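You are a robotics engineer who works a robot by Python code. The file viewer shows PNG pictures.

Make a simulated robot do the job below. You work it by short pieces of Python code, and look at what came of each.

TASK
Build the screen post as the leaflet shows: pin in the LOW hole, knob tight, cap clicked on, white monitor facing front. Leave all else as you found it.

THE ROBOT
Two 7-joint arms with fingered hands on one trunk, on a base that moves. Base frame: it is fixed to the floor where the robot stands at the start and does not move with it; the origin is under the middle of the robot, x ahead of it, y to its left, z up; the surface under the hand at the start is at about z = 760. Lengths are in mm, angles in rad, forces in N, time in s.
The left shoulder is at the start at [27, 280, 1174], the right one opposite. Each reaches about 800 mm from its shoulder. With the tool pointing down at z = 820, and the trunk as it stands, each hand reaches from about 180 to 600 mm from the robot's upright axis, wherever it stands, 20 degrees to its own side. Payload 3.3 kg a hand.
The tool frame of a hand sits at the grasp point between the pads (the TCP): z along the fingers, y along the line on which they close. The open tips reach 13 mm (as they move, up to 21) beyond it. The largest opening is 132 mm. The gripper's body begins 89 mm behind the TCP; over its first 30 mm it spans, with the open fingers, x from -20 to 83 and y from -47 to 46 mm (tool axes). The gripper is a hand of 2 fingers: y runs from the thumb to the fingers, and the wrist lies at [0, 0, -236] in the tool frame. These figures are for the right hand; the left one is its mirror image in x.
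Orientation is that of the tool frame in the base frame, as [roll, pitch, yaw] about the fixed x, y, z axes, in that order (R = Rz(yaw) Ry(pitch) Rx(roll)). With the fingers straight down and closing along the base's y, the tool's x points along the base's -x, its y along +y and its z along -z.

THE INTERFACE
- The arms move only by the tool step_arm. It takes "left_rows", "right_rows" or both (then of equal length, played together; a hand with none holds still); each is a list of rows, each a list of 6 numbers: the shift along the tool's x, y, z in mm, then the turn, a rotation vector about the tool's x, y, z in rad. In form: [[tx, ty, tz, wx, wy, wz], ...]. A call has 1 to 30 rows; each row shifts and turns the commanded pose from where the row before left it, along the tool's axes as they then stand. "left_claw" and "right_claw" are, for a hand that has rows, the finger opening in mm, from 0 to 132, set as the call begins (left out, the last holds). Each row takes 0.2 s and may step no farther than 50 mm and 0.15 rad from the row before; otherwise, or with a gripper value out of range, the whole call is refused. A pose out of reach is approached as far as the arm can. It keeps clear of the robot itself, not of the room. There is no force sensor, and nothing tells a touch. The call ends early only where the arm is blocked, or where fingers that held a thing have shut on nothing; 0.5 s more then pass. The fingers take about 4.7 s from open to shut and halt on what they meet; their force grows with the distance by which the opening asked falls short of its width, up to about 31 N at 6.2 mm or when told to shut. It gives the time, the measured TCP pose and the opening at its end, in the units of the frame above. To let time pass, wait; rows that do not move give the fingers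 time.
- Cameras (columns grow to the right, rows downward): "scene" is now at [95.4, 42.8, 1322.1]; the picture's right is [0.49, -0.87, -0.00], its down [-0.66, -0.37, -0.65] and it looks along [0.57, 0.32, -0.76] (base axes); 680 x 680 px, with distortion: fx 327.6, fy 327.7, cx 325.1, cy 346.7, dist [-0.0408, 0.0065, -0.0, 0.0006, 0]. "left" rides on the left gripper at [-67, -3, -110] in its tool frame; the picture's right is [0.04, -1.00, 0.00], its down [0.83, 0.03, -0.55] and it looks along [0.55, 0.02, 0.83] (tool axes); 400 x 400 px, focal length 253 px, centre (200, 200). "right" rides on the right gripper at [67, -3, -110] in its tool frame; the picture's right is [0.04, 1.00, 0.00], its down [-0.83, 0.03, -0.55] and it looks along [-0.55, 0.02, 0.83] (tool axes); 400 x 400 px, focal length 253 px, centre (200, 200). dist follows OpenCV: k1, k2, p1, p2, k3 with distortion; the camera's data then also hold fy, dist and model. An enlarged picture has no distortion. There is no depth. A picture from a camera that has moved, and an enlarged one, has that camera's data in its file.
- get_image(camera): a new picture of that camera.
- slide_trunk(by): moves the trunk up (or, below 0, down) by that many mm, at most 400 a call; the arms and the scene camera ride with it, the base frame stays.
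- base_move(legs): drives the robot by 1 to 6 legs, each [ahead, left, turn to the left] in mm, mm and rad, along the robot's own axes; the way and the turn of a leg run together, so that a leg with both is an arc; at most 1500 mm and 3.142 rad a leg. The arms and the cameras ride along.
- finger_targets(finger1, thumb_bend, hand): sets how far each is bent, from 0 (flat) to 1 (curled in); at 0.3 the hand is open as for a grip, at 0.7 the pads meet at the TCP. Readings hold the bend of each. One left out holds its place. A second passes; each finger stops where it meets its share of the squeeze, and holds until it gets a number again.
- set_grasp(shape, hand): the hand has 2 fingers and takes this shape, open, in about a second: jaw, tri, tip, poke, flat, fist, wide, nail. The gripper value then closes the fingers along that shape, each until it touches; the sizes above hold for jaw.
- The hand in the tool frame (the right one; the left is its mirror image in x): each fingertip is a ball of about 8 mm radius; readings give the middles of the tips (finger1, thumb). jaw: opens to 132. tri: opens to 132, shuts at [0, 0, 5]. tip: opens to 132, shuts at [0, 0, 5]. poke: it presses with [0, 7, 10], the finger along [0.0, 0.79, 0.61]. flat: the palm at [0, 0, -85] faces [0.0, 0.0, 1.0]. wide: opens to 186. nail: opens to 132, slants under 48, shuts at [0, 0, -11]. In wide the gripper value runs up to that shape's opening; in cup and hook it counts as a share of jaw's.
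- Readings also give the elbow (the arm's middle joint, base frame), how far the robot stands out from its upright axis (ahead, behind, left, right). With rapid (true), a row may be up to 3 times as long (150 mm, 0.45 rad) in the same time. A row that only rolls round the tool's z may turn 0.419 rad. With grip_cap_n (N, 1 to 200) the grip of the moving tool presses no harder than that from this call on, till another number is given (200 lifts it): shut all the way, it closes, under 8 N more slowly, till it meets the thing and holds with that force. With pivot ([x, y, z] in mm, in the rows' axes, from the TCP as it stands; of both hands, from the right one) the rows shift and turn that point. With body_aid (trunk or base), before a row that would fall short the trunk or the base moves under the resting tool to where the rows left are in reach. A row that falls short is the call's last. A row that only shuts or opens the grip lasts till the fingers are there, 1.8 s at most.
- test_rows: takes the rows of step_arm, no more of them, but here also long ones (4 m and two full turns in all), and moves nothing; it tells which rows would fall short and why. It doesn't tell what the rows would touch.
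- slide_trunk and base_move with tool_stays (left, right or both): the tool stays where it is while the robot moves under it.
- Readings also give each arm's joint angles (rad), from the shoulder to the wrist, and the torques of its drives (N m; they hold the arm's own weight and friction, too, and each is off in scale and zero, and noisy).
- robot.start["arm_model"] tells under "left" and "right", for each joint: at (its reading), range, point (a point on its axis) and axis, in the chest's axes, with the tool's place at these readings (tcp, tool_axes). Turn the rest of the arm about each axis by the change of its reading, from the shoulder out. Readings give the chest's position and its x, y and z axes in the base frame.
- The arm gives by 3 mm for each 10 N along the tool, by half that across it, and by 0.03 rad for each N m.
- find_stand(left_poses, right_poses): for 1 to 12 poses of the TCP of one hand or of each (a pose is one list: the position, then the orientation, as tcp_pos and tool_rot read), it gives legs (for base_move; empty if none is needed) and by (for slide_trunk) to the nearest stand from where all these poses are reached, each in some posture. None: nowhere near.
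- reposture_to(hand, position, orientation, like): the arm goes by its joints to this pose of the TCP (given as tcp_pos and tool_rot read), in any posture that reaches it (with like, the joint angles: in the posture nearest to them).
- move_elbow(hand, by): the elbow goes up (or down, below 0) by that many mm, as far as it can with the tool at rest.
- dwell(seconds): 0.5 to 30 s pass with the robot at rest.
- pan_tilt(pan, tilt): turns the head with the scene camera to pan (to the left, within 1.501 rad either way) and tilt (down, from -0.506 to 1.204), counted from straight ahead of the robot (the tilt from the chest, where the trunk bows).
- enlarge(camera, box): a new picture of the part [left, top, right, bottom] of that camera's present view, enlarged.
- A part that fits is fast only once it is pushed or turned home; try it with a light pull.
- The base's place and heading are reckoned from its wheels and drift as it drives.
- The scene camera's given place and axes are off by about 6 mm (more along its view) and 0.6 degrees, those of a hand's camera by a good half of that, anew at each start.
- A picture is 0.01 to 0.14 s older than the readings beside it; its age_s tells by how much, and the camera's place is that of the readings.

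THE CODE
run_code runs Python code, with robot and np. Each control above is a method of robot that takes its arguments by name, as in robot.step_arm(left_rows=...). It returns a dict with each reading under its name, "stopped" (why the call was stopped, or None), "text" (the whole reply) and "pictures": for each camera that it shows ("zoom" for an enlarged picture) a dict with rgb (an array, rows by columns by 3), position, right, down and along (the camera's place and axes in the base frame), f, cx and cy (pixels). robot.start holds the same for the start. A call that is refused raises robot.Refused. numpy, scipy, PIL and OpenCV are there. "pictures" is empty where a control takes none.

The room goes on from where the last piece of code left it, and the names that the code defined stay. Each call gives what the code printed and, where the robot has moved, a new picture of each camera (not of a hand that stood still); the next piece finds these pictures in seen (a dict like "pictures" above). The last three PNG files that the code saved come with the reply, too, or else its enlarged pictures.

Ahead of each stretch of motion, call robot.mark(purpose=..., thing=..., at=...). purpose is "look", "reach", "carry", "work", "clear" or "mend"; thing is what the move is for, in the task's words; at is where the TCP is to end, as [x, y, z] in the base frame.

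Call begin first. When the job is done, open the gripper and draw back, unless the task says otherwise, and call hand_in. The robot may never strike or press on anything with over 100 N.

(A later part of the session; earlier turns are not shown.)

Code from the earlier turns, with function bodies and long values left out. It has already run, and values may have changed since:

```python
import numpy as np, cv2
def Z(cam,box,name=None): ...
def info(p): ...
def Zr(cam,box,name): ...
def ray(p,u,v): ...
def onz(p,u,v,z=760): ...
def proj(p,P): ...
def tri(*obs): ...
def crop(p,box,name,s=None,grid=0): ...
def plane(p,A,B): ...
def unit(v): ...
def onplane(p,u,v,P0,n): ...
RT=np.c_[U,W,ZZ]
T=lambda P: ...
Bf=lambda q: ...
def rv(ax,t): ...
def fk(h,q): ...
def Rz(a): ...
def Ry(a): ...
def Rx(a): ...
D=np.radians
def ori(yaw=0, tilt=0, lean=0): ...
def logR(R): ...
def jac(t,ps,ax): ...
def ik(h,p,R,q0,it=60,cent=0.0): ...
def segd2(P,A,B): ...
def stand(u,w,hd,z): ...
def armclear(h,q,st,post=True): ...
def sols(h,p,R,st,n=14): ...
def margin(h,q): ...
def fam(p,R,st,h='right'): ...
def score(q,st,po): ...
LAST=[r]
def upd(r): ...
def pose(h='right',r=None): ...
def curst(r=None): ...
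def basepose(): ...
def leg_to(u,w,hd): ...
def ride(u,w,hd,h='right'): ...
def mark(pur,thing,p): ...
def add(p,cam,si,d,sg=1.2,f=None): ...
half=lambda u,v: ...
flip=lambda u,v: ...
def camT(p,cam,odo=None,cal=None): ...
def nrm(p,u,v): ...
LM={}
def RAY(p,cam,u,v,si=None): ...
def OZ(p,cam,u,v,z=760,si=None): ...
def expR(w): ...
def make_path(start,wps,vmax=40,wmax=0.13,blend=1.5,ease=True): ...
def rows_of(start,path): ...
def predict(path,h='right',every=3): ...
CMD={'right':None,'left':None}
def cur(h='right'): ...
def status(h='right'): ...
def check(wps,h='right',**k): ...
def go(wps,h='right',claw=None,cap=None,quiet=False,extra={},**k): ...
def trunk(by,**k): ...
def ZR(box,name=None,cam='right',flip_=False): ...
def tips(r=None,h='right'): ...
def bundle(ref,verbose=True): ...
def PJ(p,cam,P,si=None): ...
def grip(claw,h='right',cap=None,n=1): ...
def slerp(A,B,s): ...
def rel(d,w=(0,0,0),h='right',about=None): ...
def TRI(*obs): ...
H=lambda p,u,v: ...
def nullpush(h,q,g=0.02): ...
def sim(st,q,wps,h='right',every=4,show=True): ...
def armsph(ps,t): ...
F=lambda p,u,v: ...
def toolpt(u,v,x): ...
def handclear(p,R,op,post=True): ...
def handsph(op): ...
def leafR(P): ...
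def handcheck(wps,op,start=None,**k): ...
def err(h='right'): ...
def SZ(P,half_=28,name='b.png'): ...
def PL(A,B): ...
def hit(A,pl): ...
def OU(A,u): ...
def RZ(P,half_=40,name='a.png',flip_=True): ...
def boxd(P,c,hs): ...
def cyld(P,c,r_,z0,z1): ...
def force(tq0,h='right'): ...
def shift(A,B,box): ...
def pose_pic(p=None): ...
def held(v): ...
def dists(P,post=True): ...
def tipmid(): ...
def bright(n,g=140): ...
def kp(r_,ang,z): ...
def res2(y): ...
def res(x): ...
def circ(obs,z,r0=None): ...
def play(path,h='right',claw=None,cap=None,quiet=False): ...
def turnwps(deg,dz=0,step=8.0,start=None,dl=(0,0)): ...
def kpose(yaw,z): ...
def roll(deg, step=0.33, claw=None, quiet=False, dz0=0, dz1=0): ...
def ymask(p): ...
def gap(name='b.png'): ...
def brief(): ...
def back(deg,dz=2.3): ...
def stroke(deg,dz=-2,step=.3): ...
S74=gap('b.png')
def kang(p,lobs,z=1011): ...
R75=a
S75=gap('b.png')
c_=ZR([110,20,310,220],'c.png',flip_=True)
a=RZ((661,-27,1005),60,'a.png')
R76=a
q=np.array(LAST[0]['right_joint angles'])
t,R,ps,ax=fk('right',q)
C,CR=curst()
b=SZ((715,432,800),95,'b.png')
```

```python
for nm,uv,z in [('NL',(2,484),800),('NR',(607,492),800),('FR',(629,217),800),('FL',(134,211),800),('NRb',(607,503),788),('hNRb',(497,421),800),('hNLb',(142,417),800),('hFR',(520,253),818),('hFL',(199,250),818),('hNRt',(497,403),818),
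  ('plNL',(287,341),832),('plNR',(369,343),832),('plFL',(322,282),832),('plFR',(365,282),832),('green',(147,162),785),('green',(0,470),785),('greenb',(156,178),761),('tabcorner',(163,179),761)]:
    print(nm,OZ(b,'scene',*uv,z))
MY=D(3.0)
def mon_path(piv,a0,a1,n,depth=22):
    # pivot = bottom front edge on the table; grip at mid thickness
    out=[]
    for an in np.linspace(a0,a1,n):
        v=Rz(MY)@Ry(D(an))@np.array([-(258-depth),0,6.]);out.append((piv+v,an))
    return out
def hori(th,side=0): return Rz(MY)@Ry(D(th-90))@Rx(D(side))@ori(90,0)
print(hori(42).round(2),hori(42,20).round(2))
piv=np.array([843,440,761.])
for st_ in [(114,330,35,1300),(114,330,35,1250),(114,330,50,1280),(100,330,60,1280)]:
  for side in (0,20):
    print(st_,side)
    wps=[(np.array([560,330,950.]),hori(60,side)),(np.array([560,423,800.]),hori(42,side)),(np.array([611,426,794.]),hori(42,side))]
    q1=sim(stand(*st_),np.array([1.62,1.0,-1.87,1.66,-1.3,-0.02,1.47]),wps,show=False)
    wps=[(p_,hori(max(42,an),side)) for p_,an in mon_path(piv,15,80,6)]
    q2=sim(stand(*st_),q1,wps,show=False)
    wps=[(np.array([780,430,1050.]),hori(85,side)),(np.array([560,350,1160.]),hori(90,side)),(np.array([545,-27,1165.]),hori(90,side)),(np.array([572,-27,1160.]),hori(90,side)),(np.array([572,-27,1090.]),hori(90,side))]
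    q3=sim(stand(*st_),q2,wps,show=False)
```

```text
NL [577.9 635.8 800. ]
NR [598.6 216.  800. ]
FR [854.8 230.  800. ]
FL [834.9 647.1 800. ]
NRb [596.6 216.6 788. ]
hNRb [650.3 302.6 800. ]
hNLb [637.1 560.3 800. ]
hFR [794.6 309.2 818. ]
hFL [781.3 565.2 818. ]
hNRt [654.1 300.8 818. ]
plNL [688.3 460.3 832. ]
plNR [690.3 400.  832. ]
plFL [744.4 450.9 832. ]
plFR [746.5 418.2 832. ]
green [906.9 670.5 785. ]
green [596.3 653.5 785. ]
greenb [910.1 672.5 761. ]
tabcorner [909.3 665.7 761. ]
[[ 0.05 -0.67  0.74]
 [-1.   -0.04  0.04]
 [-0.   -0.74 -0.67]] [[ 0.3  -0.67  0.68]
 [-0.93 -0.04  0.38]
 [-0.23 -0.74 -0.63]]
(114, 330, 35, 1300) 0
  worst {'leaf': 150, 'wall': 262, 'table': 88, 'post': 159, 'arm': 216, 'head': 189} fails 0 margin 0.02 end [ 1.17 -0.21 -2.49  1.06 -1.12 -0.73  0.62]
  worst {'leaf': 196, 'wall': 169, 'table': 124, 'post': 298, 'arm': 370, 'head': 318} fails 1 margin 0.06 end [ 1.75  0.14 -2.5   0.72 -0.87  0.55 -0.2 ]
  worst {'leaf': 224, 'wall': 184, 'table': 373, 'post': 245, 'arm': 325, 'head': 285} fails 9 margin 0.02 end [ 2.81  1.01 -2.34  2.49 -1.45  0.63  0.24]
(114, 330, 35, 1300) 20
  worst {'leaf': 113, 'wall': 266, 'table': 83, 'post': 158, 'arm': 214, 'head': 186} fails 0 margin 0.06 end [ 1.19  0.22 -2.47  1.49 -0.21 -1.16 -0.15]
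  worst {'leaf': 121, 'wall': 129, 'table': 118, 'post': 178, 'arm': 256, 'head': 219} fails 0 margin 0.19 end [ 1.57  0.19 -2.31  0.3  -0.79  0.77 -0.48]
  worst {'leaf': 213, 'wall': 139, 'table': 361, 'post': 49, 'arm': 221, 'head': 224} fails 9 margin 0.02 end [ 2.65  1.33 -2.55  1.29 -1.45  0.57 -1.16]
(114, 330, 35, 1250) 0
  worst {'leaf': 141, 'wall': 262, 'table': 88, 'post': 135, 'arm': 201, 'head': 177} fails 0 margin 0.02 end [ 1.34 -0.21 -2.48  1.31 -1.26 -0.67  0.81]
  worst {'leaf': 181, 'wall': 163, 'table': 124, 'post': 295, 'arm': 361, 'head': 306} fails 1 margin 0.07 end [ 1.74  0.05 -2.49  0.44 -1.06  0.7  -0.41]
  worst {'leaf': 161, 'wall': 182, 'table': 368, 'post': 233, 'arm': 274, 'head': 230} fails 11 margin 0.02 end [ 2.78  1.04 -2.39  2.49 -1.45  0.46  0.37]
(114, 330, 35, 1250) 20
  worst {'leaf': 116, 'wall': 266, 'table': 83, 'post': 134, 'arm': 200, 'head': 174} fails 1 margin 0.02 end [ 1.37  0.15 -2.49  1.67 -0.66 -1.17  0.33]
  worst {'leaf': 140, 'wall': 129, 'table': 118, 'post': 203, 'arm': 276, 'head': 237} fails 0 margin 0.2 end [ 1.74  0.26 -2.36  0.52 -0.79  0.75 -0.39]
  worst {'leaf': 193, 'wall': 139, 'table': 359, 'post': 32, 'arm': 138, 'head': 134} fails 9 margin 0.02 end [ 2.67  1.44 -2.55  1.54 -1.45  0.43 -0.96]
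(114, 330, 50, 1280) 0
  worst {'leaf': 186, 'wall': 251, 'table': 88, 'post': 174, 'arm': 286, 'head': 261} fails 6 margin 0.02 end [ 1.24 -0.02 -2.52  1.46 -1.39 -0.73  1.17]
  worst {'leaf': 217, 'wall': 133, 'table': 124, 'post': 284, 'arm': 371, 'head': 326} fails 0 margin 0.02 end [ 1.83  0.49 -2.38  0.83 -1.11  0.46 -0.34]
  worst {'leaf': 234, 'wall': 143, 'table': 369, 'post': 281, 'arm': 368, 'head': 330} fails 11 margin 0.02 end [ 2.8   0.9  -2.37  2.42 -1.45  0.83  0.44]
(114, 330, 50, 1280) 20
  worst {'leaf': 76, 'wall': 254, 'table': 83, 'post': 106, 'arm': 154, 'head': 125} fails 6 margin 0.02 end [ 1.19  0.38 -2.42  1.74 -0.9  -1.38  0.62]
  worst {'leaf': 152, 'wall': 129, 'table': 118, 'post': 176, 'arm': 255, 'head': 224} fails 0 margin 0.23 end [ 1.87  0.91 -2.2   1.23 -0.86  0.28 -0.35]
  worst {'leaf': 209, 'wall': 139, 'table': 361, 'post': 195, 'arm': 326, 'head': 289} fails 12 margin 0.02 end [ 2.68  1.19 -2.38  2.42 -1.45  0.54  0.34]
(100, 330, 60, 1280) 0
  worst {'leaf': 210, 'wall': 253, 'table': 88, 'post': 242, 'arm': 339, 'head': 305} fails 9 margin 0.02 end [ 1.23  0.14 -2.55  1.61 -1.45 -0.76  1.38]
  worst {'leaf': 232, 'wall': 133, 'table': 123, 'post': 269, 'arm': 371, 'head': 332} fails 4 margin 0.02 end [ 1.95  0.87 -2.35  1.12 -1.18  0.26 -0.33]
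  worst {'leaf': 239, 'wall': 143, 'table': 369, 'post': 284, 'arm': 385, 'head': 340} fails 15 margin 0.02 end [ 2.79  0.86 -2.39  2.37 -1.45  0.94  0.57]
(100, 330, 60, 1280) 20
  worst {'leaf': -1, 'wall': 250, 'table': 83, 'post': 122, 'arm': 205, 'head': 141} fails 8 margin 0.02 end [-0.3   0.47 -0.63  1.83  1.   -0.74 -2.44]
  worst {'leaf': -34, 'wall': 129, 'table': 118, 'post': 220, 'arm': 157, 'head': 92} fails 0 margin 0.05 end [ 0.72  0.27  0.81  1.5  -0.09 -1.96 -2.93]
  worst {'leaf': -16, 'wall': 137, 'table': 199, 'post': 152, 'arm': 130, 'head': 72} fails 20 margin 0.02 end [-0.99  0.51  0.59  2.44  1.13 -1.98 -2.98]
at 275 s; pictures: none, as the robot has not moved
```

```python
print([ (np.round(j['range'],2)) for j in robot.start['arm_model']['right']['joints']] if isinstance(robot.start['arm_model']['right'],dict) and 'joints' in robot.start['arm_model']['right'] else robot.start['arm_model']['right'])
def simq(st,q,wps,h='right'):
    C,CR=st;t,R,_,_=fk(h,q);path=make_path((C+CR@t,CR@R),wps,ease=False);worst={};nb=0;mm=9;Q=[]
    for i,(p,R) in enumerate(path):
        q,ok=ik(h,CR.T@(p-C),CR.T@R,nullpush(h,np.array(q,float)));c_,e_=armclear(h,q,st,True);nb+=not ok;mm=min(mm,margin(h,q));Q.append(q)
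        for k,v in c_.items():worst[k]=min(v,worst.get(k,999))
    return q,nb,mm,min(worst.values()),np.array(Q)
import time;t0=time.time()
q0=np.array(LAST[0]['right_joint angles']);out=[]
for (u_,w_,hd) in [(114,330,35),(114,280,35),(135,330,20),(114,230,35)]:
  for z1 in (1300,1370):
    for side in (0,15,28):
      st=stand(u_,w_,hd,z1)
      q1,n1,m1,c1,_=simq(st,q0,[(np.array([560,330,950.]),hori(65,side)),(np.array([560,423,800.]),hori(44,side)),(np.array([611,426,794.]),hori(44,side))])
      q2,n2,m2,c2,Q2=simq(st,q1,[(p_,hori(max(44,an),side)) for p_,an in mon_path(piv,15,78,6)])
      st=stand(u_,w_,hd,1465)
      q3,n3,m3,c3,_=simq(st,q2,[(np.array([600,330,1130.]),hori(90,side)),(np.array([545,150,1150.]),hori(90,side)),(np.array([550,-27,1160.]),hori(90,side)),(np.array([572,-27,1155.]),hori(90,side)),(np.array([572,-27,1090.]),hori(90,side))])
      print((u_,w_,hd,z1,side),(n1,n2,n3),np.round((m1,m2,m3),2),(c1,c2,c3),q1.round(1),q2.round(1),q3.round(1))
print(time.time()-t0)
```

```text
{'at': [2.17049, -0.23038, -1.79734, 1.72142, -1.12015, 0.48887, 2.00067], 'range': [[-1.15192, 2.96706], [-0.40143, 2.56563], [-2.56563, 2.56563], [0.03491, 2.51327], [-1.46608, 1.46608], [-2.00713, 2.00713], [-3.00197, 3.00197]], 'point': [[16.1, -216.3, 0.5], [16.1, -282.3, 0.4], [86.2, -262.5, 48.6], [248.1, -189.2, 152.5], [235.5, 0.2, 89.6], [268.0, 14.3, 28.3], [270.0, 14.4, -26.6]], 'axis': [[0.0001, -1.0, -0.0018], [0.5671, 0.0015, -0.8236], [0.8019, 0.2274, 0.5526], [-0.5949, 0.2173, 0.7739], [0.7844, 0.3673, 0.4999], [-0.4171, 0.9087, -0.0131], [0.0369, 0.0025, -0.9993]], 'slides': [False, False, False, False, False, False, False], 'tcp': [276.7, 14.9, -207.8], 'tool_axes': [[-0.9993, -0.0006, -0.0369], [-0.0007, 1.0, 0.0025], [0.0369, 0.0025, -0.9993]]}
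(114, 330, 35, 1300, 0) (0, 1, 4) [0.05 0.16 0.02] (92, 126, 145) [ 1.2 -0.2 -2.5  1.1 -1.1 -0.7  0.6] [ 1.7  0.1 -2.3  0.6 -1.1  0.4 -0.4] [ 1.3  1.8 -1.7  2.  -1.2 -0.1 -0.9]
(114, 330, 35, 1300, 15) (0, 0, 0) [0.15 0.3  0.17] (89, 123, 143) [ 1.2  0.2 -2.4  1.4 -0.6 -1.1  0.1] [ 1.6  0.2 -2.2  0.4 -0.9  0.6 -0.5] [ 1.3  1.9 -1.8  1.8 -1.   0.2 -1.1]
(114, 330, 35, 1300, 28) (0, 0, 0) [0.15 0.42 0.25] (9, 23, 144) [ 0.9  0.5 -2.1  1.5  0.5 -0.9 -1.2] [ 1.5  0.4 -1.5  0.6 -1.   0.2 -0.9] [ 0.8  1.9 -1.6  1.7 -0.5  0.6 -1.1]
(114, 330, 35, 1370, 0) (0, 1, 4) [0.1  0.06 0.02] (92, 126, 145) [ 0.9 -0.2 -2.5  0.6 -0.8 -0.7  0.2] [ 1.6  0.1 -2.5  0.6 -0.8  0.5 -0.2] [ 1.3  1.8 -1.7  2.  -1.2 -0.1 -0.9]
(114, 330, 35, 1370, 15) (0, 0, 0) [0.08 0.1  0.15] (89, 123, 143) [ 1.   0.1 -2.5  1.1 -0.3 -1.  -0. ] [ 1.4  0.1 -2.5  0.3 -0.6  0.7 -0.3] [ 1.3  1.9 -1.8  1.8 -1.   0.2 -1.1]
(114, 330, 35, 1370, 28) (0, 0, 0) [0.2  0.39 0.25] (41, 50, 144) [ 0.7  0.3 -2.2  1.1  0.5 -0.8 -1. ] [ 1.4  0.4 -1.8  0.4 -0.8  0.4 -0.8] [ 0.8  1.9 -1.7  1.7 -0.5  0.6 -1.1]
(114, 280, 35, 1300, 0) (0, 2, 3) [0.05 0.02 0.02] (92, 126, 145) [ 1.1 -0.3 -2.4  0.8 -1.  -0.6  0.3] [ 1.7 -0.  -2.5  0.6 -0.9  0.5 -0.1] [ 1.3  1.7 -1.6  2.1 -1.2 -0.1 -0.7]
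(114, 280, 35, 1300, 15) (0, 1, 0) [0.09 0.08 0.12] (89, 123, 143) [ 1.2 -0.1 -2.5  1.2 -0.7 -0.9  0.3] [ 1.6  0.  -2.5  0.3 -0.7  0.8 -0.2] [ 1.4  1.8 -1.8  1.9 -1.   0.1 -0.9]
(114, 280, 35, 1300, 28) (0, 0, 0) [0.18 0.25 0.22] (44, 58, 144) [ 1.1  0.3 -2.3  1.4  0.2 -1.  -0.6] [ 1.5  0.2 -2.1  0.3 -0.8  0.6 -0.6] [ 0.8  1.9 -1.6  1.8 -0.5  0.5 -1. ]
(114, 280, 35, 1370, 0) (0, 2, 14) [0.02 0.04 0.02] (92, 126, 142) [ 0.7 -0.3 -1.8  0.2 -0.2 -0.9 -0.8] [ 1.1 -0.1 -0.1  0.3  0.3 -1.3 -2.8] [-0.4  1.2 -0.6  2.5  1.3 -1.9 -2.7]
(114, 280, 35, 1370, 15) (0, 1, 0) [0.1  0.02 0.08] (89, 123, 143) [ 1.  -0.1 -2.5  0.8 -0.4 -0.8  0. ] [ 1.5  0.1 -2.5  0.5 -0.5  0.6 -0.1] [ 1.5  1.8 -1.9  1.9 -1.1  0.1 -0.9]
(114, 280, 35, 1370, 28) (0, 1, 17) [0.2  0.03 0.02] (52, 60, 37) [ 0.8  0.2 -2.3  0.9  0.3 -0.8 -0.7] [ 1.3  0.1 -2.5  0.1 -0.2  0.8 -0. ] [ 1.1  1.  -2.   0.3 -1.4  1.1 -1.7]
(135, 330, 20, 1300, 0) (0, 3, 0) [0.06 0.13 0.03] (75, 126, 145) [ 1.  -0.3 -2.2  0.8 -0.9 -0.9 -0. ] [ 1.6 -0.3 -2.3  0.4 -1.   0.3 -0.4] [ 1.9  1.3 -2.4  1.9 -1.1 -0.  -0.7]
(135, 330, 20, 1300, 15) (0, 1, 0) [0.09 0.1  0.08] (70, 123, 143) [ 1.2 -0.2 -2.5  1.2 -0.5 -0.9  0. ] [ 1.6 -0.2 -2.5  0.3 -0.7  0.7 -0.3] [ 1.6  1.5 -1.9  1.7 -1.1  0.2 -1. ]
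(135, 330, 20, 1300, 28) (0, 1, 0) [0.2  0.02 0.16] (20, 33, 144) [ 1.   0.2 -2.3  1.3  0.3 -0.8 -0.9] [ 1.5 -0.1 -2.5  0.2 -0.3  0.9 -0.1] [ 1.7  1.5 -2.2  1.6 -0.9  0.5 -1.2]
(135, 330, 20, 1370, 0) (1, 2, 14) [0.05 0.14 0.02] (96, 130, 119) [ 0.7 -0.3 -1.9  0.3 -0.2 -0.8 -0.9] [ 1.2 -0.2 -0.3  0.3 -0.1 -1.2 -2.3] [ 0.3 -0.   0.9  1.8 -0.8 -1.9 -3. ]
(135, 330, 20, 1370, 15) (0, 2, 0) [0.08 0.04 0.08] (89, 123, 143) [ 0.9 -0.2 -2.5  0.8 -0.2 -0.8 -0.3] [ 1.5 -0.2 -2.5  0.4 -0.6  0.6 -0.2] [ 1.6  1.5 -2.   1.7 -1.1  0.2 -1. ]
(135, 330, 20, 1370, 28) (0, 1, 0) [0.21 0.17 0.25] (50, 55, 144) [ 0.8  0.  -2.3  0.8  0.3 -0.6 -0.9] [ 1.4 -0.  -2.1  0.3 -0.6  0.6 -0.6] [ 1.   1.5 -1.4  1.5 -1.   0.4 -1.2]
(114, 230, 35, 1300, 0) (0, 3, 2) [0.02 0.12 0.02] (92, 126, 145) [ 0.9 -0.4 -1.9  0.3 -0.7 -0.9 -0.4] [ 1.6 -0.2 -2.   0.3 -1.2  0.1 -0.4] [ 2.1  1.5 -2.5  2.1 -1.2 -0.2 -0.4]
(114, 230, 35, 1300, 15) (0, 2, 0) [0.13 0.02 0.06] (89, 123, 143) [ 1.2 -0.2 -2.4  1.  -0.7 -0.8  0.2] [ 1.6  0.  -2.5  0.4 -0.6  0.7 -0.1] [ 1.7  1.8 -2.   2.  -1.1  0.  -0.8]
(114, 230, 35, 1300, 28) (0, 1, 0) [0.15 0.09 0.21] (61, 77, 144) [ 1.1  0.1 -2.4  1.2 -0.1 -0.9 -0.3] [ 1.5  0.1 -2.5  0.3 -0.4  0.8 -0. ] [ 1.6  1.8 -2.   1.9 -0.9  0.3 -1. ]
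(114, 230, 35, 1370, 0) (2, 4, 13) [0.03 0.05 0.02] (115, 143, 142) [ 0.9 -0.3 -2.3  0.4 -0.7 -0.7 -0.1] [ 1.2 -0.1 -0.3  0.3 -0.2 -1.2 -2.1] [-0.2  1.1 -0.8  2.5  1.4 -2.  -2.7]
(114, 230, 35, 1370, 15) (0, 2, 0) [0.12 0.02 0.09] (89, 123, 143) [ 0.7 -0.3 -2.2  0.2 -0.2 -0.6 -0.5] [ 1.5  0.1 -2.5  0.6 -0.5  0.5 -0. ] [ 1.5  1.7 -1.9  2.  -1.   0.  -0.8]
(114, 230, 35, 1370, 28) (0, 1, 0) [0.17 0.25 0.21] (64, 71, 144) [ 0.8 -0.  -2.4  0.6  0.1 -0.7 -0.4] [ 1.4  0.1 -2.   0.3 -0.6  0.5 -0.5] [ 0.9  1.8 -1.6  1.9 -0.6  0.3 -0.9]
3.6542718410491943
at 275 s; pictures: none, as the robot has not moved
```

```python
b=Z('scene',[60,480,260,680],'b.png');S78=b
print(robot.start.get('stands out'))
```

```text
[442.0, 280.0, 514.0, 341.0]
at 275 s; pictures: b.png
```

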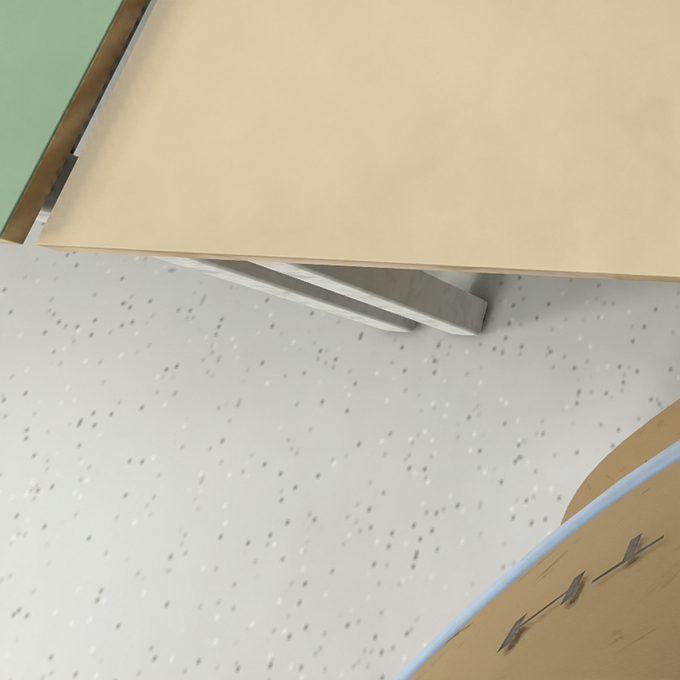

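```python
for nm,uv,z in [('leg front right',(481,336),0),('leg back right',(487,302),0),('leg front left',(450,335),0),('green leg',(413,332),0),('hidden from',(500,570),0),('hidden',(400,675),0),('knee',(563,510),700),('knee',(600,452),700),('knee',(679,400),700),('knee900',(600,452),900),('knee900',(679,400),900),('edge',(400,265),761),('corner',(40,243),761)]:
    print(nm,OZ(b,'scene',*uv,z))
def bp(p,R):
    from scipy.spatial.transform import Rotation as Ro
    return [float(x) for x in np.r_[Bf(p),Ro.from_matrix(RT@R).as_euler('xyz')]]
poses=[bp(np.array([611,426,794.]),hori(44,18))]+[bp(p_,hori(max(44,an),18)) for p_,an in mon_path(piv,30,78,3)]
r_=robot.find_stand(right_poses=poses);print(r_['text'])
```

```text
leg front right [317.5 600.6   0. ]
leg back right [350.7 604.1   0. ]
leg front left [316.1 637.9   0. ]
green leg [316.1 683.1   0. ]
hidden from [121.4 515.5   0. ]
hidden [ 39.7 593.    0. ]
knee [191.5 301.8 700. ]
knee [218.5 286.4 700. ]
knee [245.8 243.5 700. ]
knee900 [217.3 244.6 900. ]
knee900 [237.9 212.3 900. ]
edge [296.8 418.2 761. ]
corner [293.7 646.7 761. ]
legs: [[75.0, 75.0, 0.0], [0.0, 0.0, 0.524]]
by: -100.0
at 275 s; pictures: scene
```

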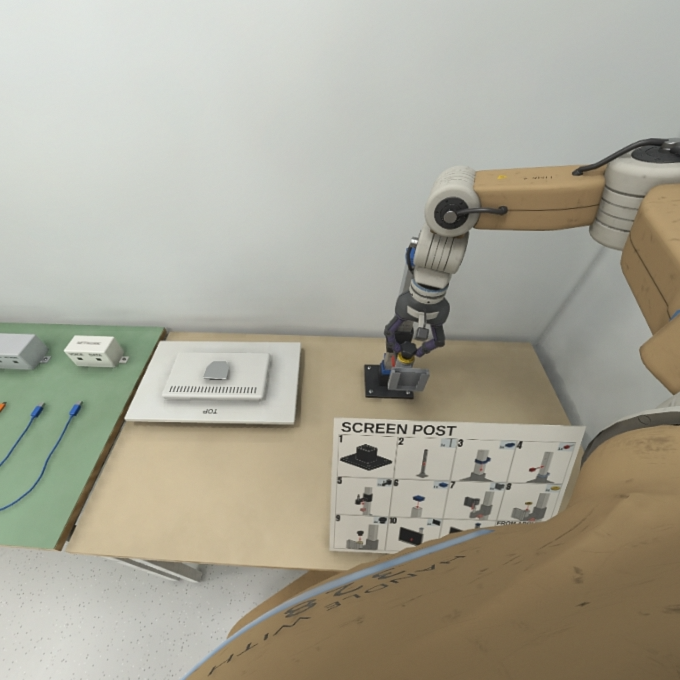

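```python
res_=[]
for (u_,w_,hd) in [(114,300,35),(112,290,41),(110,280,47),(108,260,53)]:
  d=Rz(-D(hd))@np.array([317.5-u_,600.6-w_,0]);print('stand',u_,w_,hd,'leg',d.round())
  for z1 in (1290,1330):
    for side in (12,18,24):
      st=stand(u_,w_,hd,z1)
      q1,n1,m1,c1,Q1=simq(st,q0,[(np.array([570,400,880.]),hori(55,side)),(np.array([560,423,800.]),hori(44,side)),(np.array([611,426,794.]),hori(44,side))])
      q2,n2,m2,c2,Q2=simq(st,q1,[(p_,hori(max(44,an),side)) for p_,an in mon_path(piv,15,78,6)])
      print((z1,side),(n1,n2),np.round((m1,m2),2),(c1,c2),q1.round(2),q2.round(2))
print('place')
for (u_,w_,hd) in [(114,100,35),(60,100,35),(60,160,41),(20,120,41),(140,250,5),(130,250,15),(100,200,20)]:
  for side in (12,18,24):
    st=stand(u_,w_,hd,1465)
    q3,n3,m3,c3,_=simq(st,np.array([1.6,0.2,-2.2,0.6,-0.9,0.6,-0.5]),[(np.array([560,150,1150.]),hori(90,side))])
    q4,n4,m4,c4,_=simq(st,q3,[(np.array([550,-27,1160.]),hori(90,side)),(np.array([572,-27,1155.]),hori(90,side)),(np.array([572,-27,1090.]),hori(90,side))])
    print((u_,w_,hd,side),(n3,n4),np.round((m3,m4),2),(c3,c4),q3.round(1),q4.round(1))
```

```text
stand 114 300 35 leg [339. 130.   0.]
(1290, 12) (0, 1) [0.09 0.11] (90, 124) [ 1.26 -0.07 -2.48  1.29 -0.86 -0.89  0.47] [ 1.6   0.04 -2.45  0.28 -0.82  0.78 -0.33]
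(1290, 18) (0, 0) [0.13 0.16] (87, 121) [ 1.23  0.11 -2.4   1.42 -0.54 -1.05  0.11] [ 1.59  0.1  -2.4   0.3  -0.76  0.77 -0.36]
(1290, 24) (0, 0) [0.05 0.19] (83, 102) [ 1.22  0.22 -2.46  1.48 -0.11 -1.08 -0.24] [ 1.59  0.25 -2.07  0.46 -0.84  0.55 -0.55]
(1330, 12) (0, 1) [0.07 0.08] (90, 124) [ 1.13 -0.08 -2.5   1.1  -0.7  -0.88  0.32] [ 1.53  0.05 -2.48  0.3  -0.71  0.75 -0.25]
(1330, 18) (0, 0) [0.08 0.06] (87, 121) [ 1.12  0.08 -2.44  1.23 -0.37 -1.   -0.01] [ 1.49  0.09 -2.5   0.26 -0.58  0.79 -0.22]
(1330, 24) (0, 0) [0.05 0.12] (84, 107) [ 1.11  0.15 -2.52  1.28 -0.03 -1.01 -0.24] [ 1.5   0.21 -2.16  0.38 -0.71  0.6  -0.48]
stand 112 290 41 leg [359. 100.   0.]
(1290, 12) (0, 0) [0.07 0.18] (90, 124) [ 1.27 -0.02 -2.49  1.36 -0.95 -0.91  0.64] [ 1.67  0.23 -2.35  0.52 -0.89  0.6  -0.35]
(1290, 18) (0, 0) [0.14 0.28] (87, 121) [ 1.23  0.17 -2.39  1.47 -0.66 -1.1   0.28] [ 1.69  0.4  -2.17  0.73 -0.86  0.43 -0.39]
(1290, 24) (0, 0) [0.06 0.2 ] (83, 111) [ 1.21  0.31 -2.46  1.55 -0.13 -1.15 -0.18] [ 1.62  0.53 -1.92  0.81 -0.89  0.3  -0.52]
(1330, 12) (0, 0) [0.07 0.17] (90, 124) [ 1.14 -0.03 -2.5   1.17 -0.79 -0.91  0.47] [ 1.57  0.2  -2.38  0.43 -0.81  0.61 -0.33]
(1330, 18) (0, 0) [0.1  0.23] (87, 121) [ 1.12  0.15 -2.43  1.3  -0.45 -1.06  0.1 ] [ 1.59  0.37 -2.16  0.65 -0.8   0.42 -0.4 ]
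(1330, 24) (0, 0) [0.03 0.09] (84, 117) [ 1.13  0.21 -2.54  1.36 -0.09 -1.08 -0.11] [ 1.58  0.5  -2.09  0.8  -0.7   0.36 -0.41]
stand 110 280 47 leg [376.  67.   0.]
(1290, 12) (0, 0) [0.05 0.15] (90, 124) [ 1.27  0.02 -2.51  1.42 -1.05 -0.91  0.81] [ 1.76  0.48 -2.27  0.85 -0.91  0.4  -0.29]
(1290, 18) (0, 0) [0.12 0.26] (87, 121) [ 1.24  0.2  -2.42  1.52 -0.82 -1.12  0.51] [ 1.77  0.61 -2.21  0.99 -0.82  0.33 -0.28]
(1290, 24) (0, 0) [0.05 0.14] (83, 117) [ 1.25  0.32 -2.52  1.61 -0.31 -1.21  0.11] [ 1.75  0.72 -2.15  1.09 -0.74  0.28 -0.31]
(1330, 12) (0, 0) [0.06 0.17] (90, 124) [ 1.15  0.03 -2.5   1.24 -0.88 -0.93  0.62] [ 1.66  0.46 -2.26  0.79 -0.84  0.37 -0.29]
(1330, 18) (0, 0) [0.11 0.24] (87, 121) [ 1.12  0.21 -2.42  1.36 -0.55 -1.11  0.26] [ 1.67  0.59 -2.19  0.94 -0.76  0.3  -0.3 ]
(1330, 24) (0, 0) [0.03 0.14] (83, 117) [ 1.09  0.33 -2.48  1.43 -0.02 -1.16 -0.19] [ 1.57  0.72 -1.94  0.99 -0.78  0.2  -0.45]
stand 108 260 53 leg [398.  38.   0.]
(1290, 12) (0, 0) [0.04 0.13] (90, 124) [ 1.27  0.06 -2.53  1.44 -1.11 -0.89  0.94] [ 1.81  0.64 -2.25  0.99 -0.93  0.3  -0.25]
(1290, 18) (0, 0) [0.09 0.23] (87, 121) [ 1.24  0.21 -2.45  1.53 -0.96 -1.1   0.74] [ 1.82  0.76 -2.22  1.12 -0.83  0.25 -0.25]
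(1290, 24) (0, 0) [0.05 0.15] (83, 117) [ 1.25  0.33 -2.51  1.62 -0.54 -1.23  0.38] [ 1.83  0.86 -2.24  1.22 -0.7   0.24 -0.24]
(1330, 12) (0, 0) [0.07 0.18] (90, 124) [ 1.14  0.08 -2.49  1.26 -0.96 -0.92  0.74] [ 1.7   0.63 -2.24  0.95 -0.86  0.28 -0.24]
(1330, 18) (0, 0) [0.13 0.25] (87, 121) [ 1.12  0.24 -2.41  1.38 -0.68 -1.12  0.43] [ 1.71  0.74 -2.22  1.08 -0.75  0.23 -0.24]
(1330, 24) (0, 0) [0.07 0.13] (83, 117) [ 1.1   0.36 -2.49  1.46 -0.18 -1.2   0.03] [ 1.67  0.85 -2.13  1.15 -0.68  0.19 -0.3 ]
place
(114, 100, 35, 12) (0, 0) [0.23 0.2 ] (174, 143) [ 1.6  0.7 -1.7  1.9 -1.2 -0.   0.2] [ 1.6  1.3 -2.   2.1 -1.  -0.1 -0.2]
(114, 100, 35, 18) (0, 0) [0.31 0.21] (170, 143) [ 1.6  0.8 -1.7  2.  -1.2 -0.1  0.1] [ 1.5  1.4 -1.9  2.1 -0.9 -0.1 -0.4]
(114, 100, 35, 24) (0, 0) [0.41 0.21] (165, 126) [ 1.5  0.9 -1.7  2.  -1.  -0.1  0.1] [ 1.4  1.5 -1.8  2.1 -0.8 -0.  -0.5]
(60, 100, 35, 12) (0, 0) [0.25 0.21] (188, 143) [ 1.6  0.7 -1.8  1.7 -1.2  0.1 -0. ] [ 1.6  1.2 -2.   1.9 -1.  -0.  -0.4]
(60, 100, 35, 18) (0, 0) [0.33 0.27] (185, 143) [ 1.6  0.8 -1.7  1.7 -1.1  0.  -0.1] [ 1.5  1.3 -1.9  1.9 -1.   0.  -0.5]
(60, 100, 35, 24) (0, 0) [0.42 0.38] (180, 143) [ 1.5  0.9 -1.7  1.8 -1.   0.  -0.1] [ 1.4  1.4 -1.8  1.9 -0.9  0.1 -0.6]
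(60, 160, 41, 12) (0, 0) [0.24 0.07] (214, 143) [ 1.7  1.1 -1.8  2.  -1.2  0.  -0. ] [ 1.7  1.6 -2.   2.  -1.1 -0.  -0.6]
(60, 160, 41, 18) (0, 0) [0.33 0.19] (205, 143) [ 1.6  1.2 -1.7  2.  -1.1 -0.  -0.1] [ 1.5  1.7 -1.9  1.9 -1.   0.1 -0.7]
(60, 160, 41, 24) (0, 0) [0.42 0.32] (196, 143) [ 1.6  1.3 -1.7  2.  -1.  -0.  -0.2] [ 1.5  1.7 -1.9  1.9 -0.9  0.2 -0.8]
(20, 120, 41, 12) (0, 0) [0.26 0.15] (214, 143) [ 1.7  0.9 -1.8  1.7 -1.2  0.1 -0.1] [ 1.7  1.4 -2.   1.8 -1.   0.1 -0.5]
(20, 120, 41, 18) (0, 0) [0.34 0.22] (205, 143) [ 1.6  1.  -1.8  1.7 -1.1  0.1 -0.2] [ 1.5  1.5 -1.9  1.8 -1.   0.1 -0.6]
(20, 120, 41, 24) (0, 0) [0.42 0.33] (196, 143) [ 1.6  1.1 -1.7  1.8 -1.   0.1 -0.2] [ 1.5  1.5 -1.9  1.7 -0.8  0.2 -0.7]
(140, 250, 5, 12) (0, 0) [0.33 0.3 ] (80, 143) [ 1.7  0.4 -1.8  1.6 -1.1  0.2 -0.3] [ 1.6  0.8 -2.   1.6 -1.   0.2 -0.7]
(140, 250, 5, 18) (0, 0) [0.4  0.33] (79, 143) [ 1.7  0.5 -1.8  1.7 -1.1  0.2 -0.3] [ 1.6  0.9 -2.   1.6 -1.   0.3 -0.8]
(140, 250, 5, 24) (0, 0) [0.46 0.38] (77, 143) [ 1.6  0.6 -1.8  1.7 -1.   0.2 -0.4] [ 1.5  0.9 -1.9  1.5 -0.9  0.3 -0.9]
(130, 250, 15, 12) (0, 0) [0.29 0.23] (127, 143) [ 1.7  0.7 -1.8  1.9 -1.2  0.1 -0.2] [ 1.7  1.1 -2.   1.8 -1.   0.1 -0.7]
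(130, 250, 15, 18) (0, 0) [0.37 0.26] (124, 143) [ 1.6  0.8 -1.8  1.9 -1.1  0.1 -0.2] [ 1.6  1.2 -1.9  1.7 -1.   0.2 -0.8]
(130, 250, 15, 24) (0, 0) [0.43 0.32] (122, 143) [ 1.6  0.9 -1.8  1.9 -1.   0.1 -0.3] [ 1.5  1.2 -1.9  1.7 -0.9  0.3 -0.9]
(100, 200, 20, 12) (0, 0) [0.28 0.24] (136, 143) [ 1.7  0.6 -1.8  1.7 -1.2  0.1 -0.1] [ 1.6  1.1 -2.   1.8 -1.   0.1 -0.6]
(100, 200, 20, 18) (0, 0) [0.36 0.28] (133, 143) [ 1.6  0.7 -1.8  1.8 -1.1  0.1 -0.2] [ 1.5  1.2 -1.9  1.7 -1.   0.1 -0.7]
(100, 200, 20, 24) (0, 0) [0.43 0.34] (130, 143) [ 1.6  0.8 -1.7  1.8 -1.   0.1 -0.3] [ 1.5  1.2 -1.8  1.7 -0.9  0.2 -0.8]
at 275 s; pictures: none, as the robot has not moved
```

```python
st=stand(110,280,47,1370)
for side in (15,18):
    q1,n1,m1,c1,Q1=simq(st,q0,[(np.array([570,400,880.]),hori(55,side)),(np.array([560,423,800.]),hori(44,side)),(np.array([611,426,794.]),hori(44,side))])
    q2,n2,m2,c2,Q2=simq(st,q1,[(p_,hori(max(44,an),side)) for p_,an in mon_path(piv,15,85,6)])
    print((n1,n2),np.round((m1,m2),2),(c1,c2),q1.round(2),q2.round(2),Q2[:,3].min().round(2))
p,R=cur();up=(p+np.array([-2,0,42]),ori(-5,0))
mark('clear','knob',up[0])
upd(robot.step_arm(right_rows=[[0]*6],right_claw=45));brief()
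assert LAST[0]['right_gripper_width']>41
r=go([up],vmax=25)
a=RZ((640,-27,1000),75,'a.png');R79=a
b=SZ((650,-27,995),34,'b.png');S79=b
```

```text
(0, 1) [0.03 0.13] (89, 116) [ 1.02  0.05 -2.53  1.08 -0.6  -0.95  0.39] [ 1.48  0.37 -2.36  0.38 -0.69  0.72 -0.32] 0.38
(0, 1) [0.07 0.02] (87, 103) [ 1.    0.17 -2.45  1.15 -0.37 -1.04  0.13] [ 1.35  0.29 -2.52  0.05 -0.52  1.02 -0.2 ] 0.05
276.3 [ 661.9  -26.6 1010.9] grip 46.7 err [0.975 0.229 2.099] tq7 0.13 j7 1.492 [-0.1  0.1  1. ]
t 277.7 tcp [ 660.3  -26.9 1053.1] z [-0.     0.007 -1.   ] y [0.09  0.996 0.007] grip 46.7 tips [[0.2, 30.3, 5.4], [0.1, -30.5, 4.2]]
 err [ 1.4 -0.1  2.3] [ 7.  0. -3.]
 q [ 1.85  0.99 -2.04  1.71 -1.31  0.12  1.39] {'leaf': 197, 'wall': 249, 'table': 395, 'post': 52, 'arm': 160, 'head': 156} elbow [ 565.3 -204.6 1411.6] chest [ 116.9  106.1 1370.8] 
 tq [10.38, -2.97, 5.87, 0.03, -0.12, 0.08, 0.06]
at 278 s; pictures: scene, right, a.png, b.png
```

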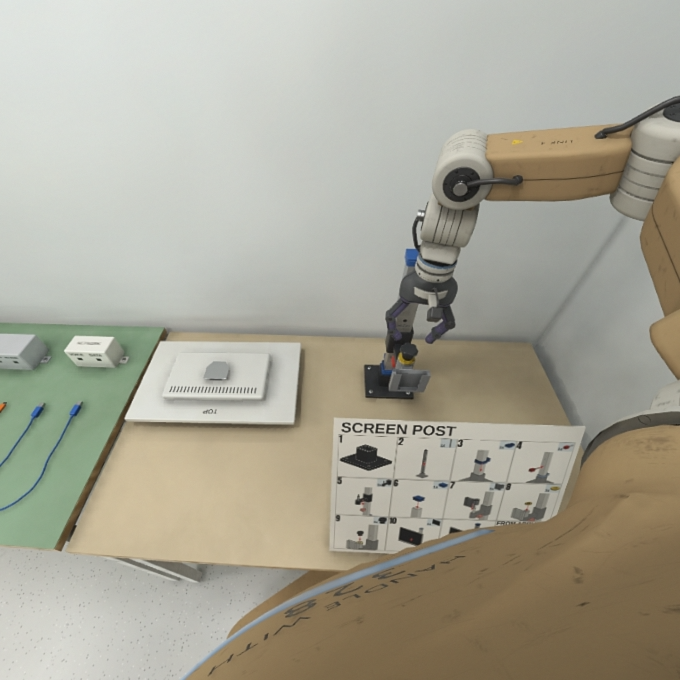

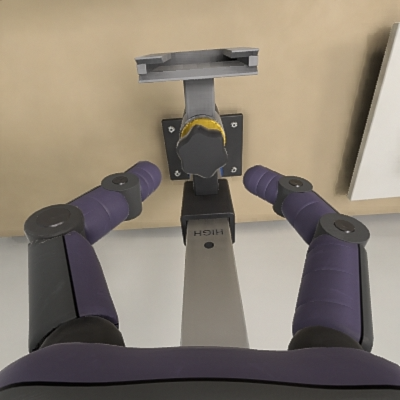

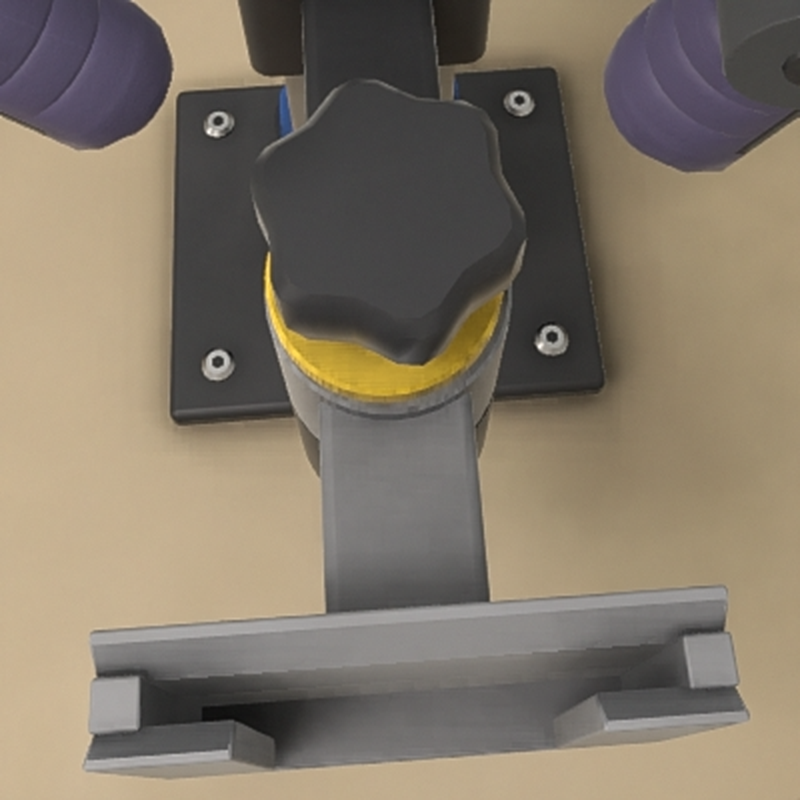

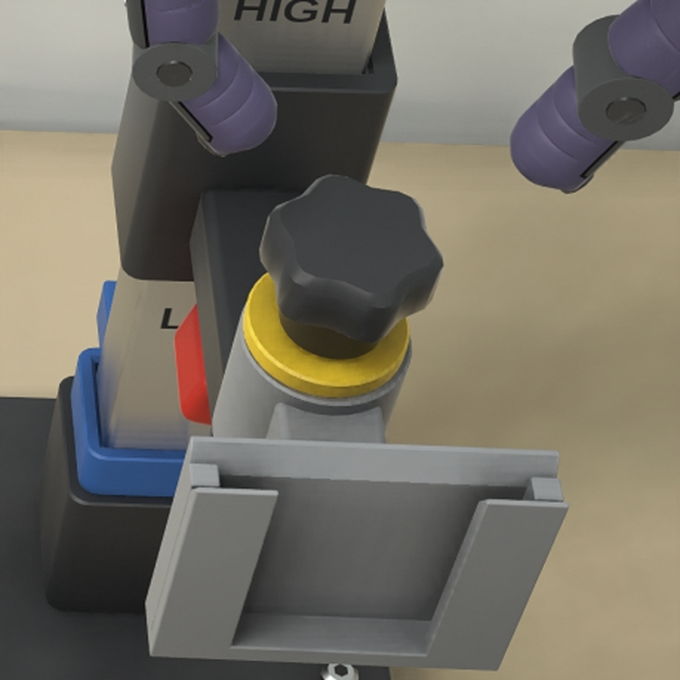

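```python
HP={}
for nm,r_,s_ in [('bpL',(91,632),(190,436)),('bpR',(726,586),(557,451)),('blkL',(90,678),(192,464)),('blkLi',(139,729),(219,478)),('blkR',(731,632),(558,479)),('blkRi',(689,688),(533,490)),
 ('lipL',(83,770),(194,491)),('lipLi',(236,760),(277,494)),('lipRi',(607,730),(486,504)),('lipR',(749,718),(568,507)),('flL',(274,766),(232,645)),('flR',(555,746),(427,654)),('knob',(386,192),(350,232))]:
    HP[nm],e=TRI(F(R79,*r_),(S79,'scene',*s_));print(nm,HP[nm],e)
print('yaw',np.degrees(np.arctan2(HP['bpR'][0]-HP['bpL'][0],HP['bpL'][1]-HP['bpR'][1])), [OZ(*F(R79,*q),1005) for q in [(91,632),(726,586),(83,770),(749,718)]])
print('bolts',[OZ(*F(R79,*q),772) for q in [(218,362),(551,338),(219,122),(519,101)]])
print(leg_to(110,280,47),ride(110,280,47))
mark('reach','monitor',(611,426,794))
r=upd(robot.base_move(legs=[leg_to(110,280,47)]));CMD['right']=None;print(r['stopped'],basepose(),np.degrees(basepose()[1]));status()
```

```text
bpL [ 614.9    8.5 1004.2] 0.08
bpR [ 616.1  -63.1 1003.8] 0.39
blkL [ 610.4    8.4 1001.5] 0.55
blkLi [ 605.5    3.1 1003.1] 0.25
blkR [ 611.9  -63.5 1000.3] 0.36
blkRi [ 606.2  -57.1 1003.7] 0.29
lipL [ 601.8    8.5 1003.6] 0.0
lipLi [ 602.    -7.6 1003.7] 0.1
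lipRi [ 602.7  -47.7 1003. ] 0.28
lipR [ 603.1  -63.4 1002.9] 0.45
flL [604.1  -7.5 949.1] 0.49
flR [604.6 -47.5 948.7] 0.68
knob [ 661.6  -26.1 1014.4] 0.3
yaw 0.9601745666663795 [array([ 614.9,    8.4, 1005. ]), array([ 616. ,  -62.4, 1005. ]), array([ 601.7,    8.2, 1005. ]), array([ 603. ,  -62.5, 1005. ])]
bolts [array([718.2,  25. , 772. ]), array([720.4, -74.3, 772. ]), array([797.8,  26.8, 772. ]), array([800.4, -72.6, 772. ])]
[114.34338353451194, 139.52913830640864, 0.216771823237902] [ 670.273  273.385 1053.1  ]
None (array([106.512, 286.244,   0.   ]), np.float64(0.824532925199433)) 47.24225668350351
t 279.8 tcp [ 667.3  280.5 1053.3] z [ 0.003  0.006 -1.   ] y [-0.131  0.991  0.006] grip 46.7 tips [[0.2, 30.3, 5.4], [0.1, -30.5, 4.2]]
 q [ 1.85  0.99 -2.04  1.72 -1.31  0.11  1.4 ] {'leaf': 250, 'wall': 240, 'table': 396, 'post': 226, 'arm': 318, 'head': 294} elbow [ 615.9   83.2 1408. ] chest [ 110.6  289.6 1371.4] 
 tq [10.87, -2.16, 5.41, 0.51, -0.2, -0.09, 0.14]
at 280 s; pictures: scene, right, left
```

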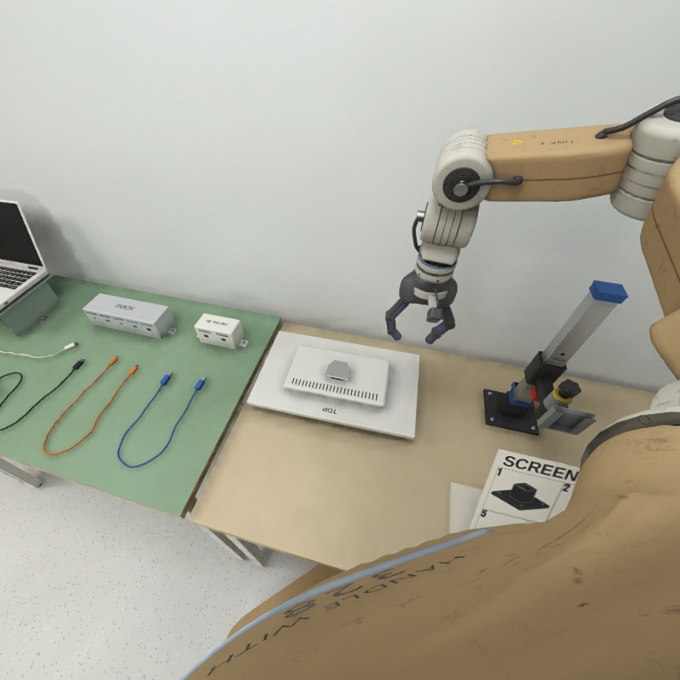

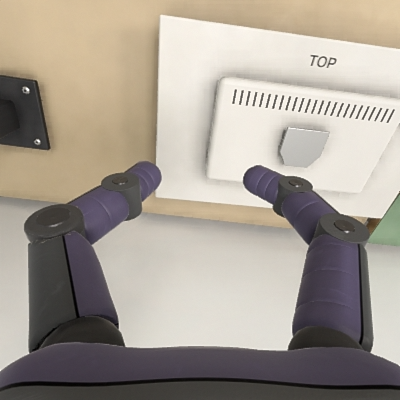

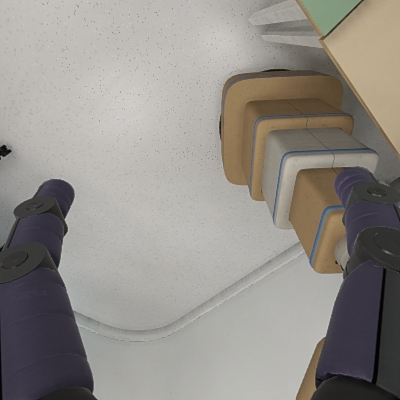

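```python
S80=SZ((705,432,800),100,'a.png')
S80b=SZ((690,432,815),40,'b.png')
R80=ZR([195,60,395,260],'c.png',flip_=True)
```

```text
at 280 s; pictures: a.png, b.png, c.png
```

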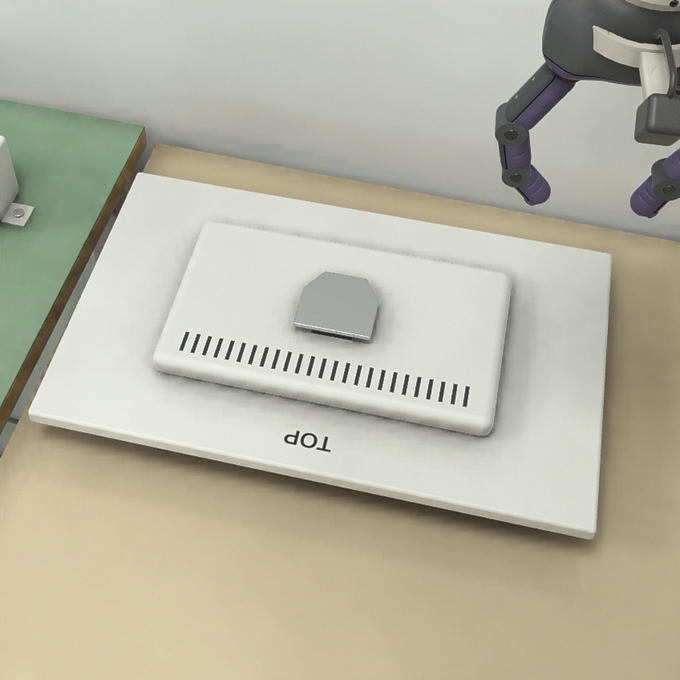

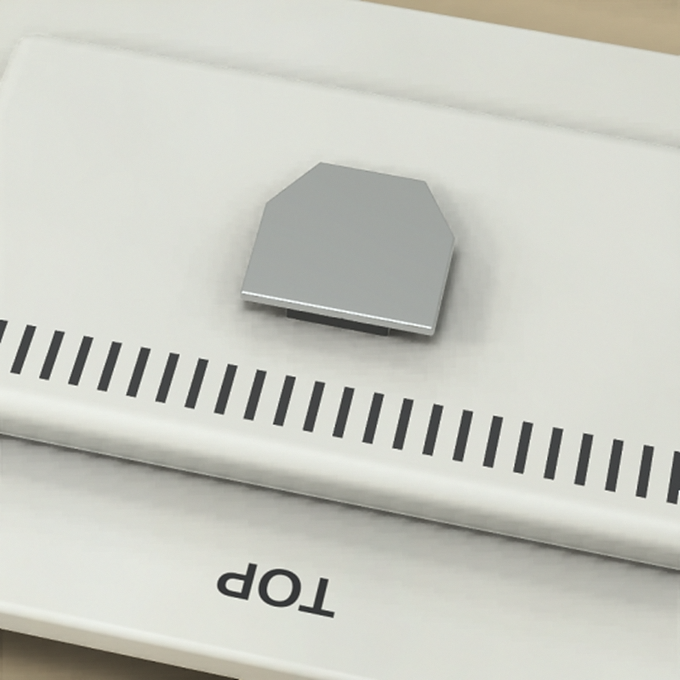

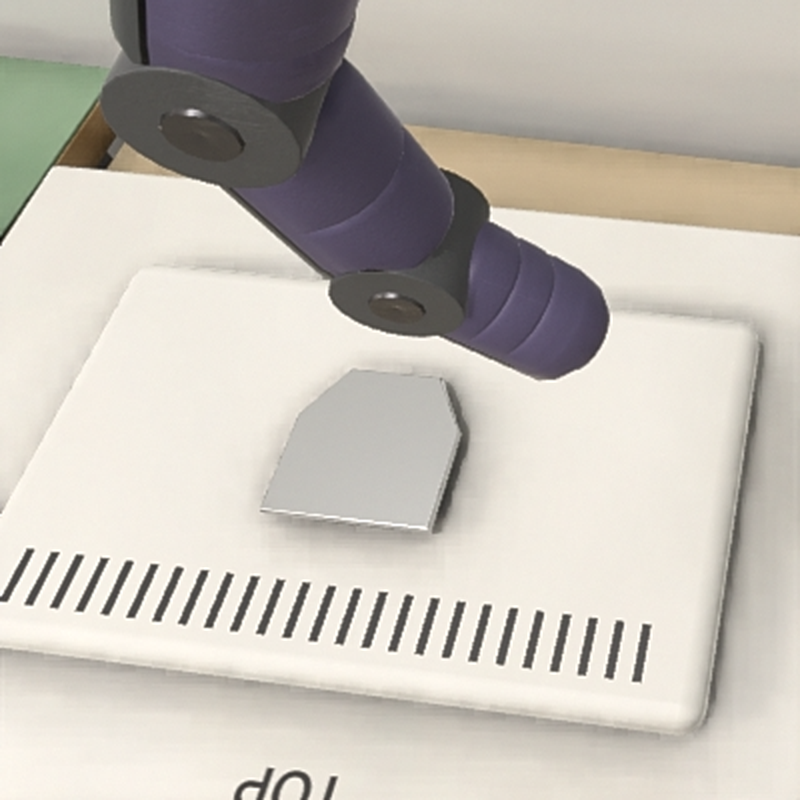

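```python
S80c=SZ((597,216,795),28,'a.png')
S80d=SZ((700,-27,870),62,'b.png')
R80b=ZR([0,0,200,200],'c.png',flip_=True)
```

```text
at 280 s; pictures: a.png, b.png, c.png
```

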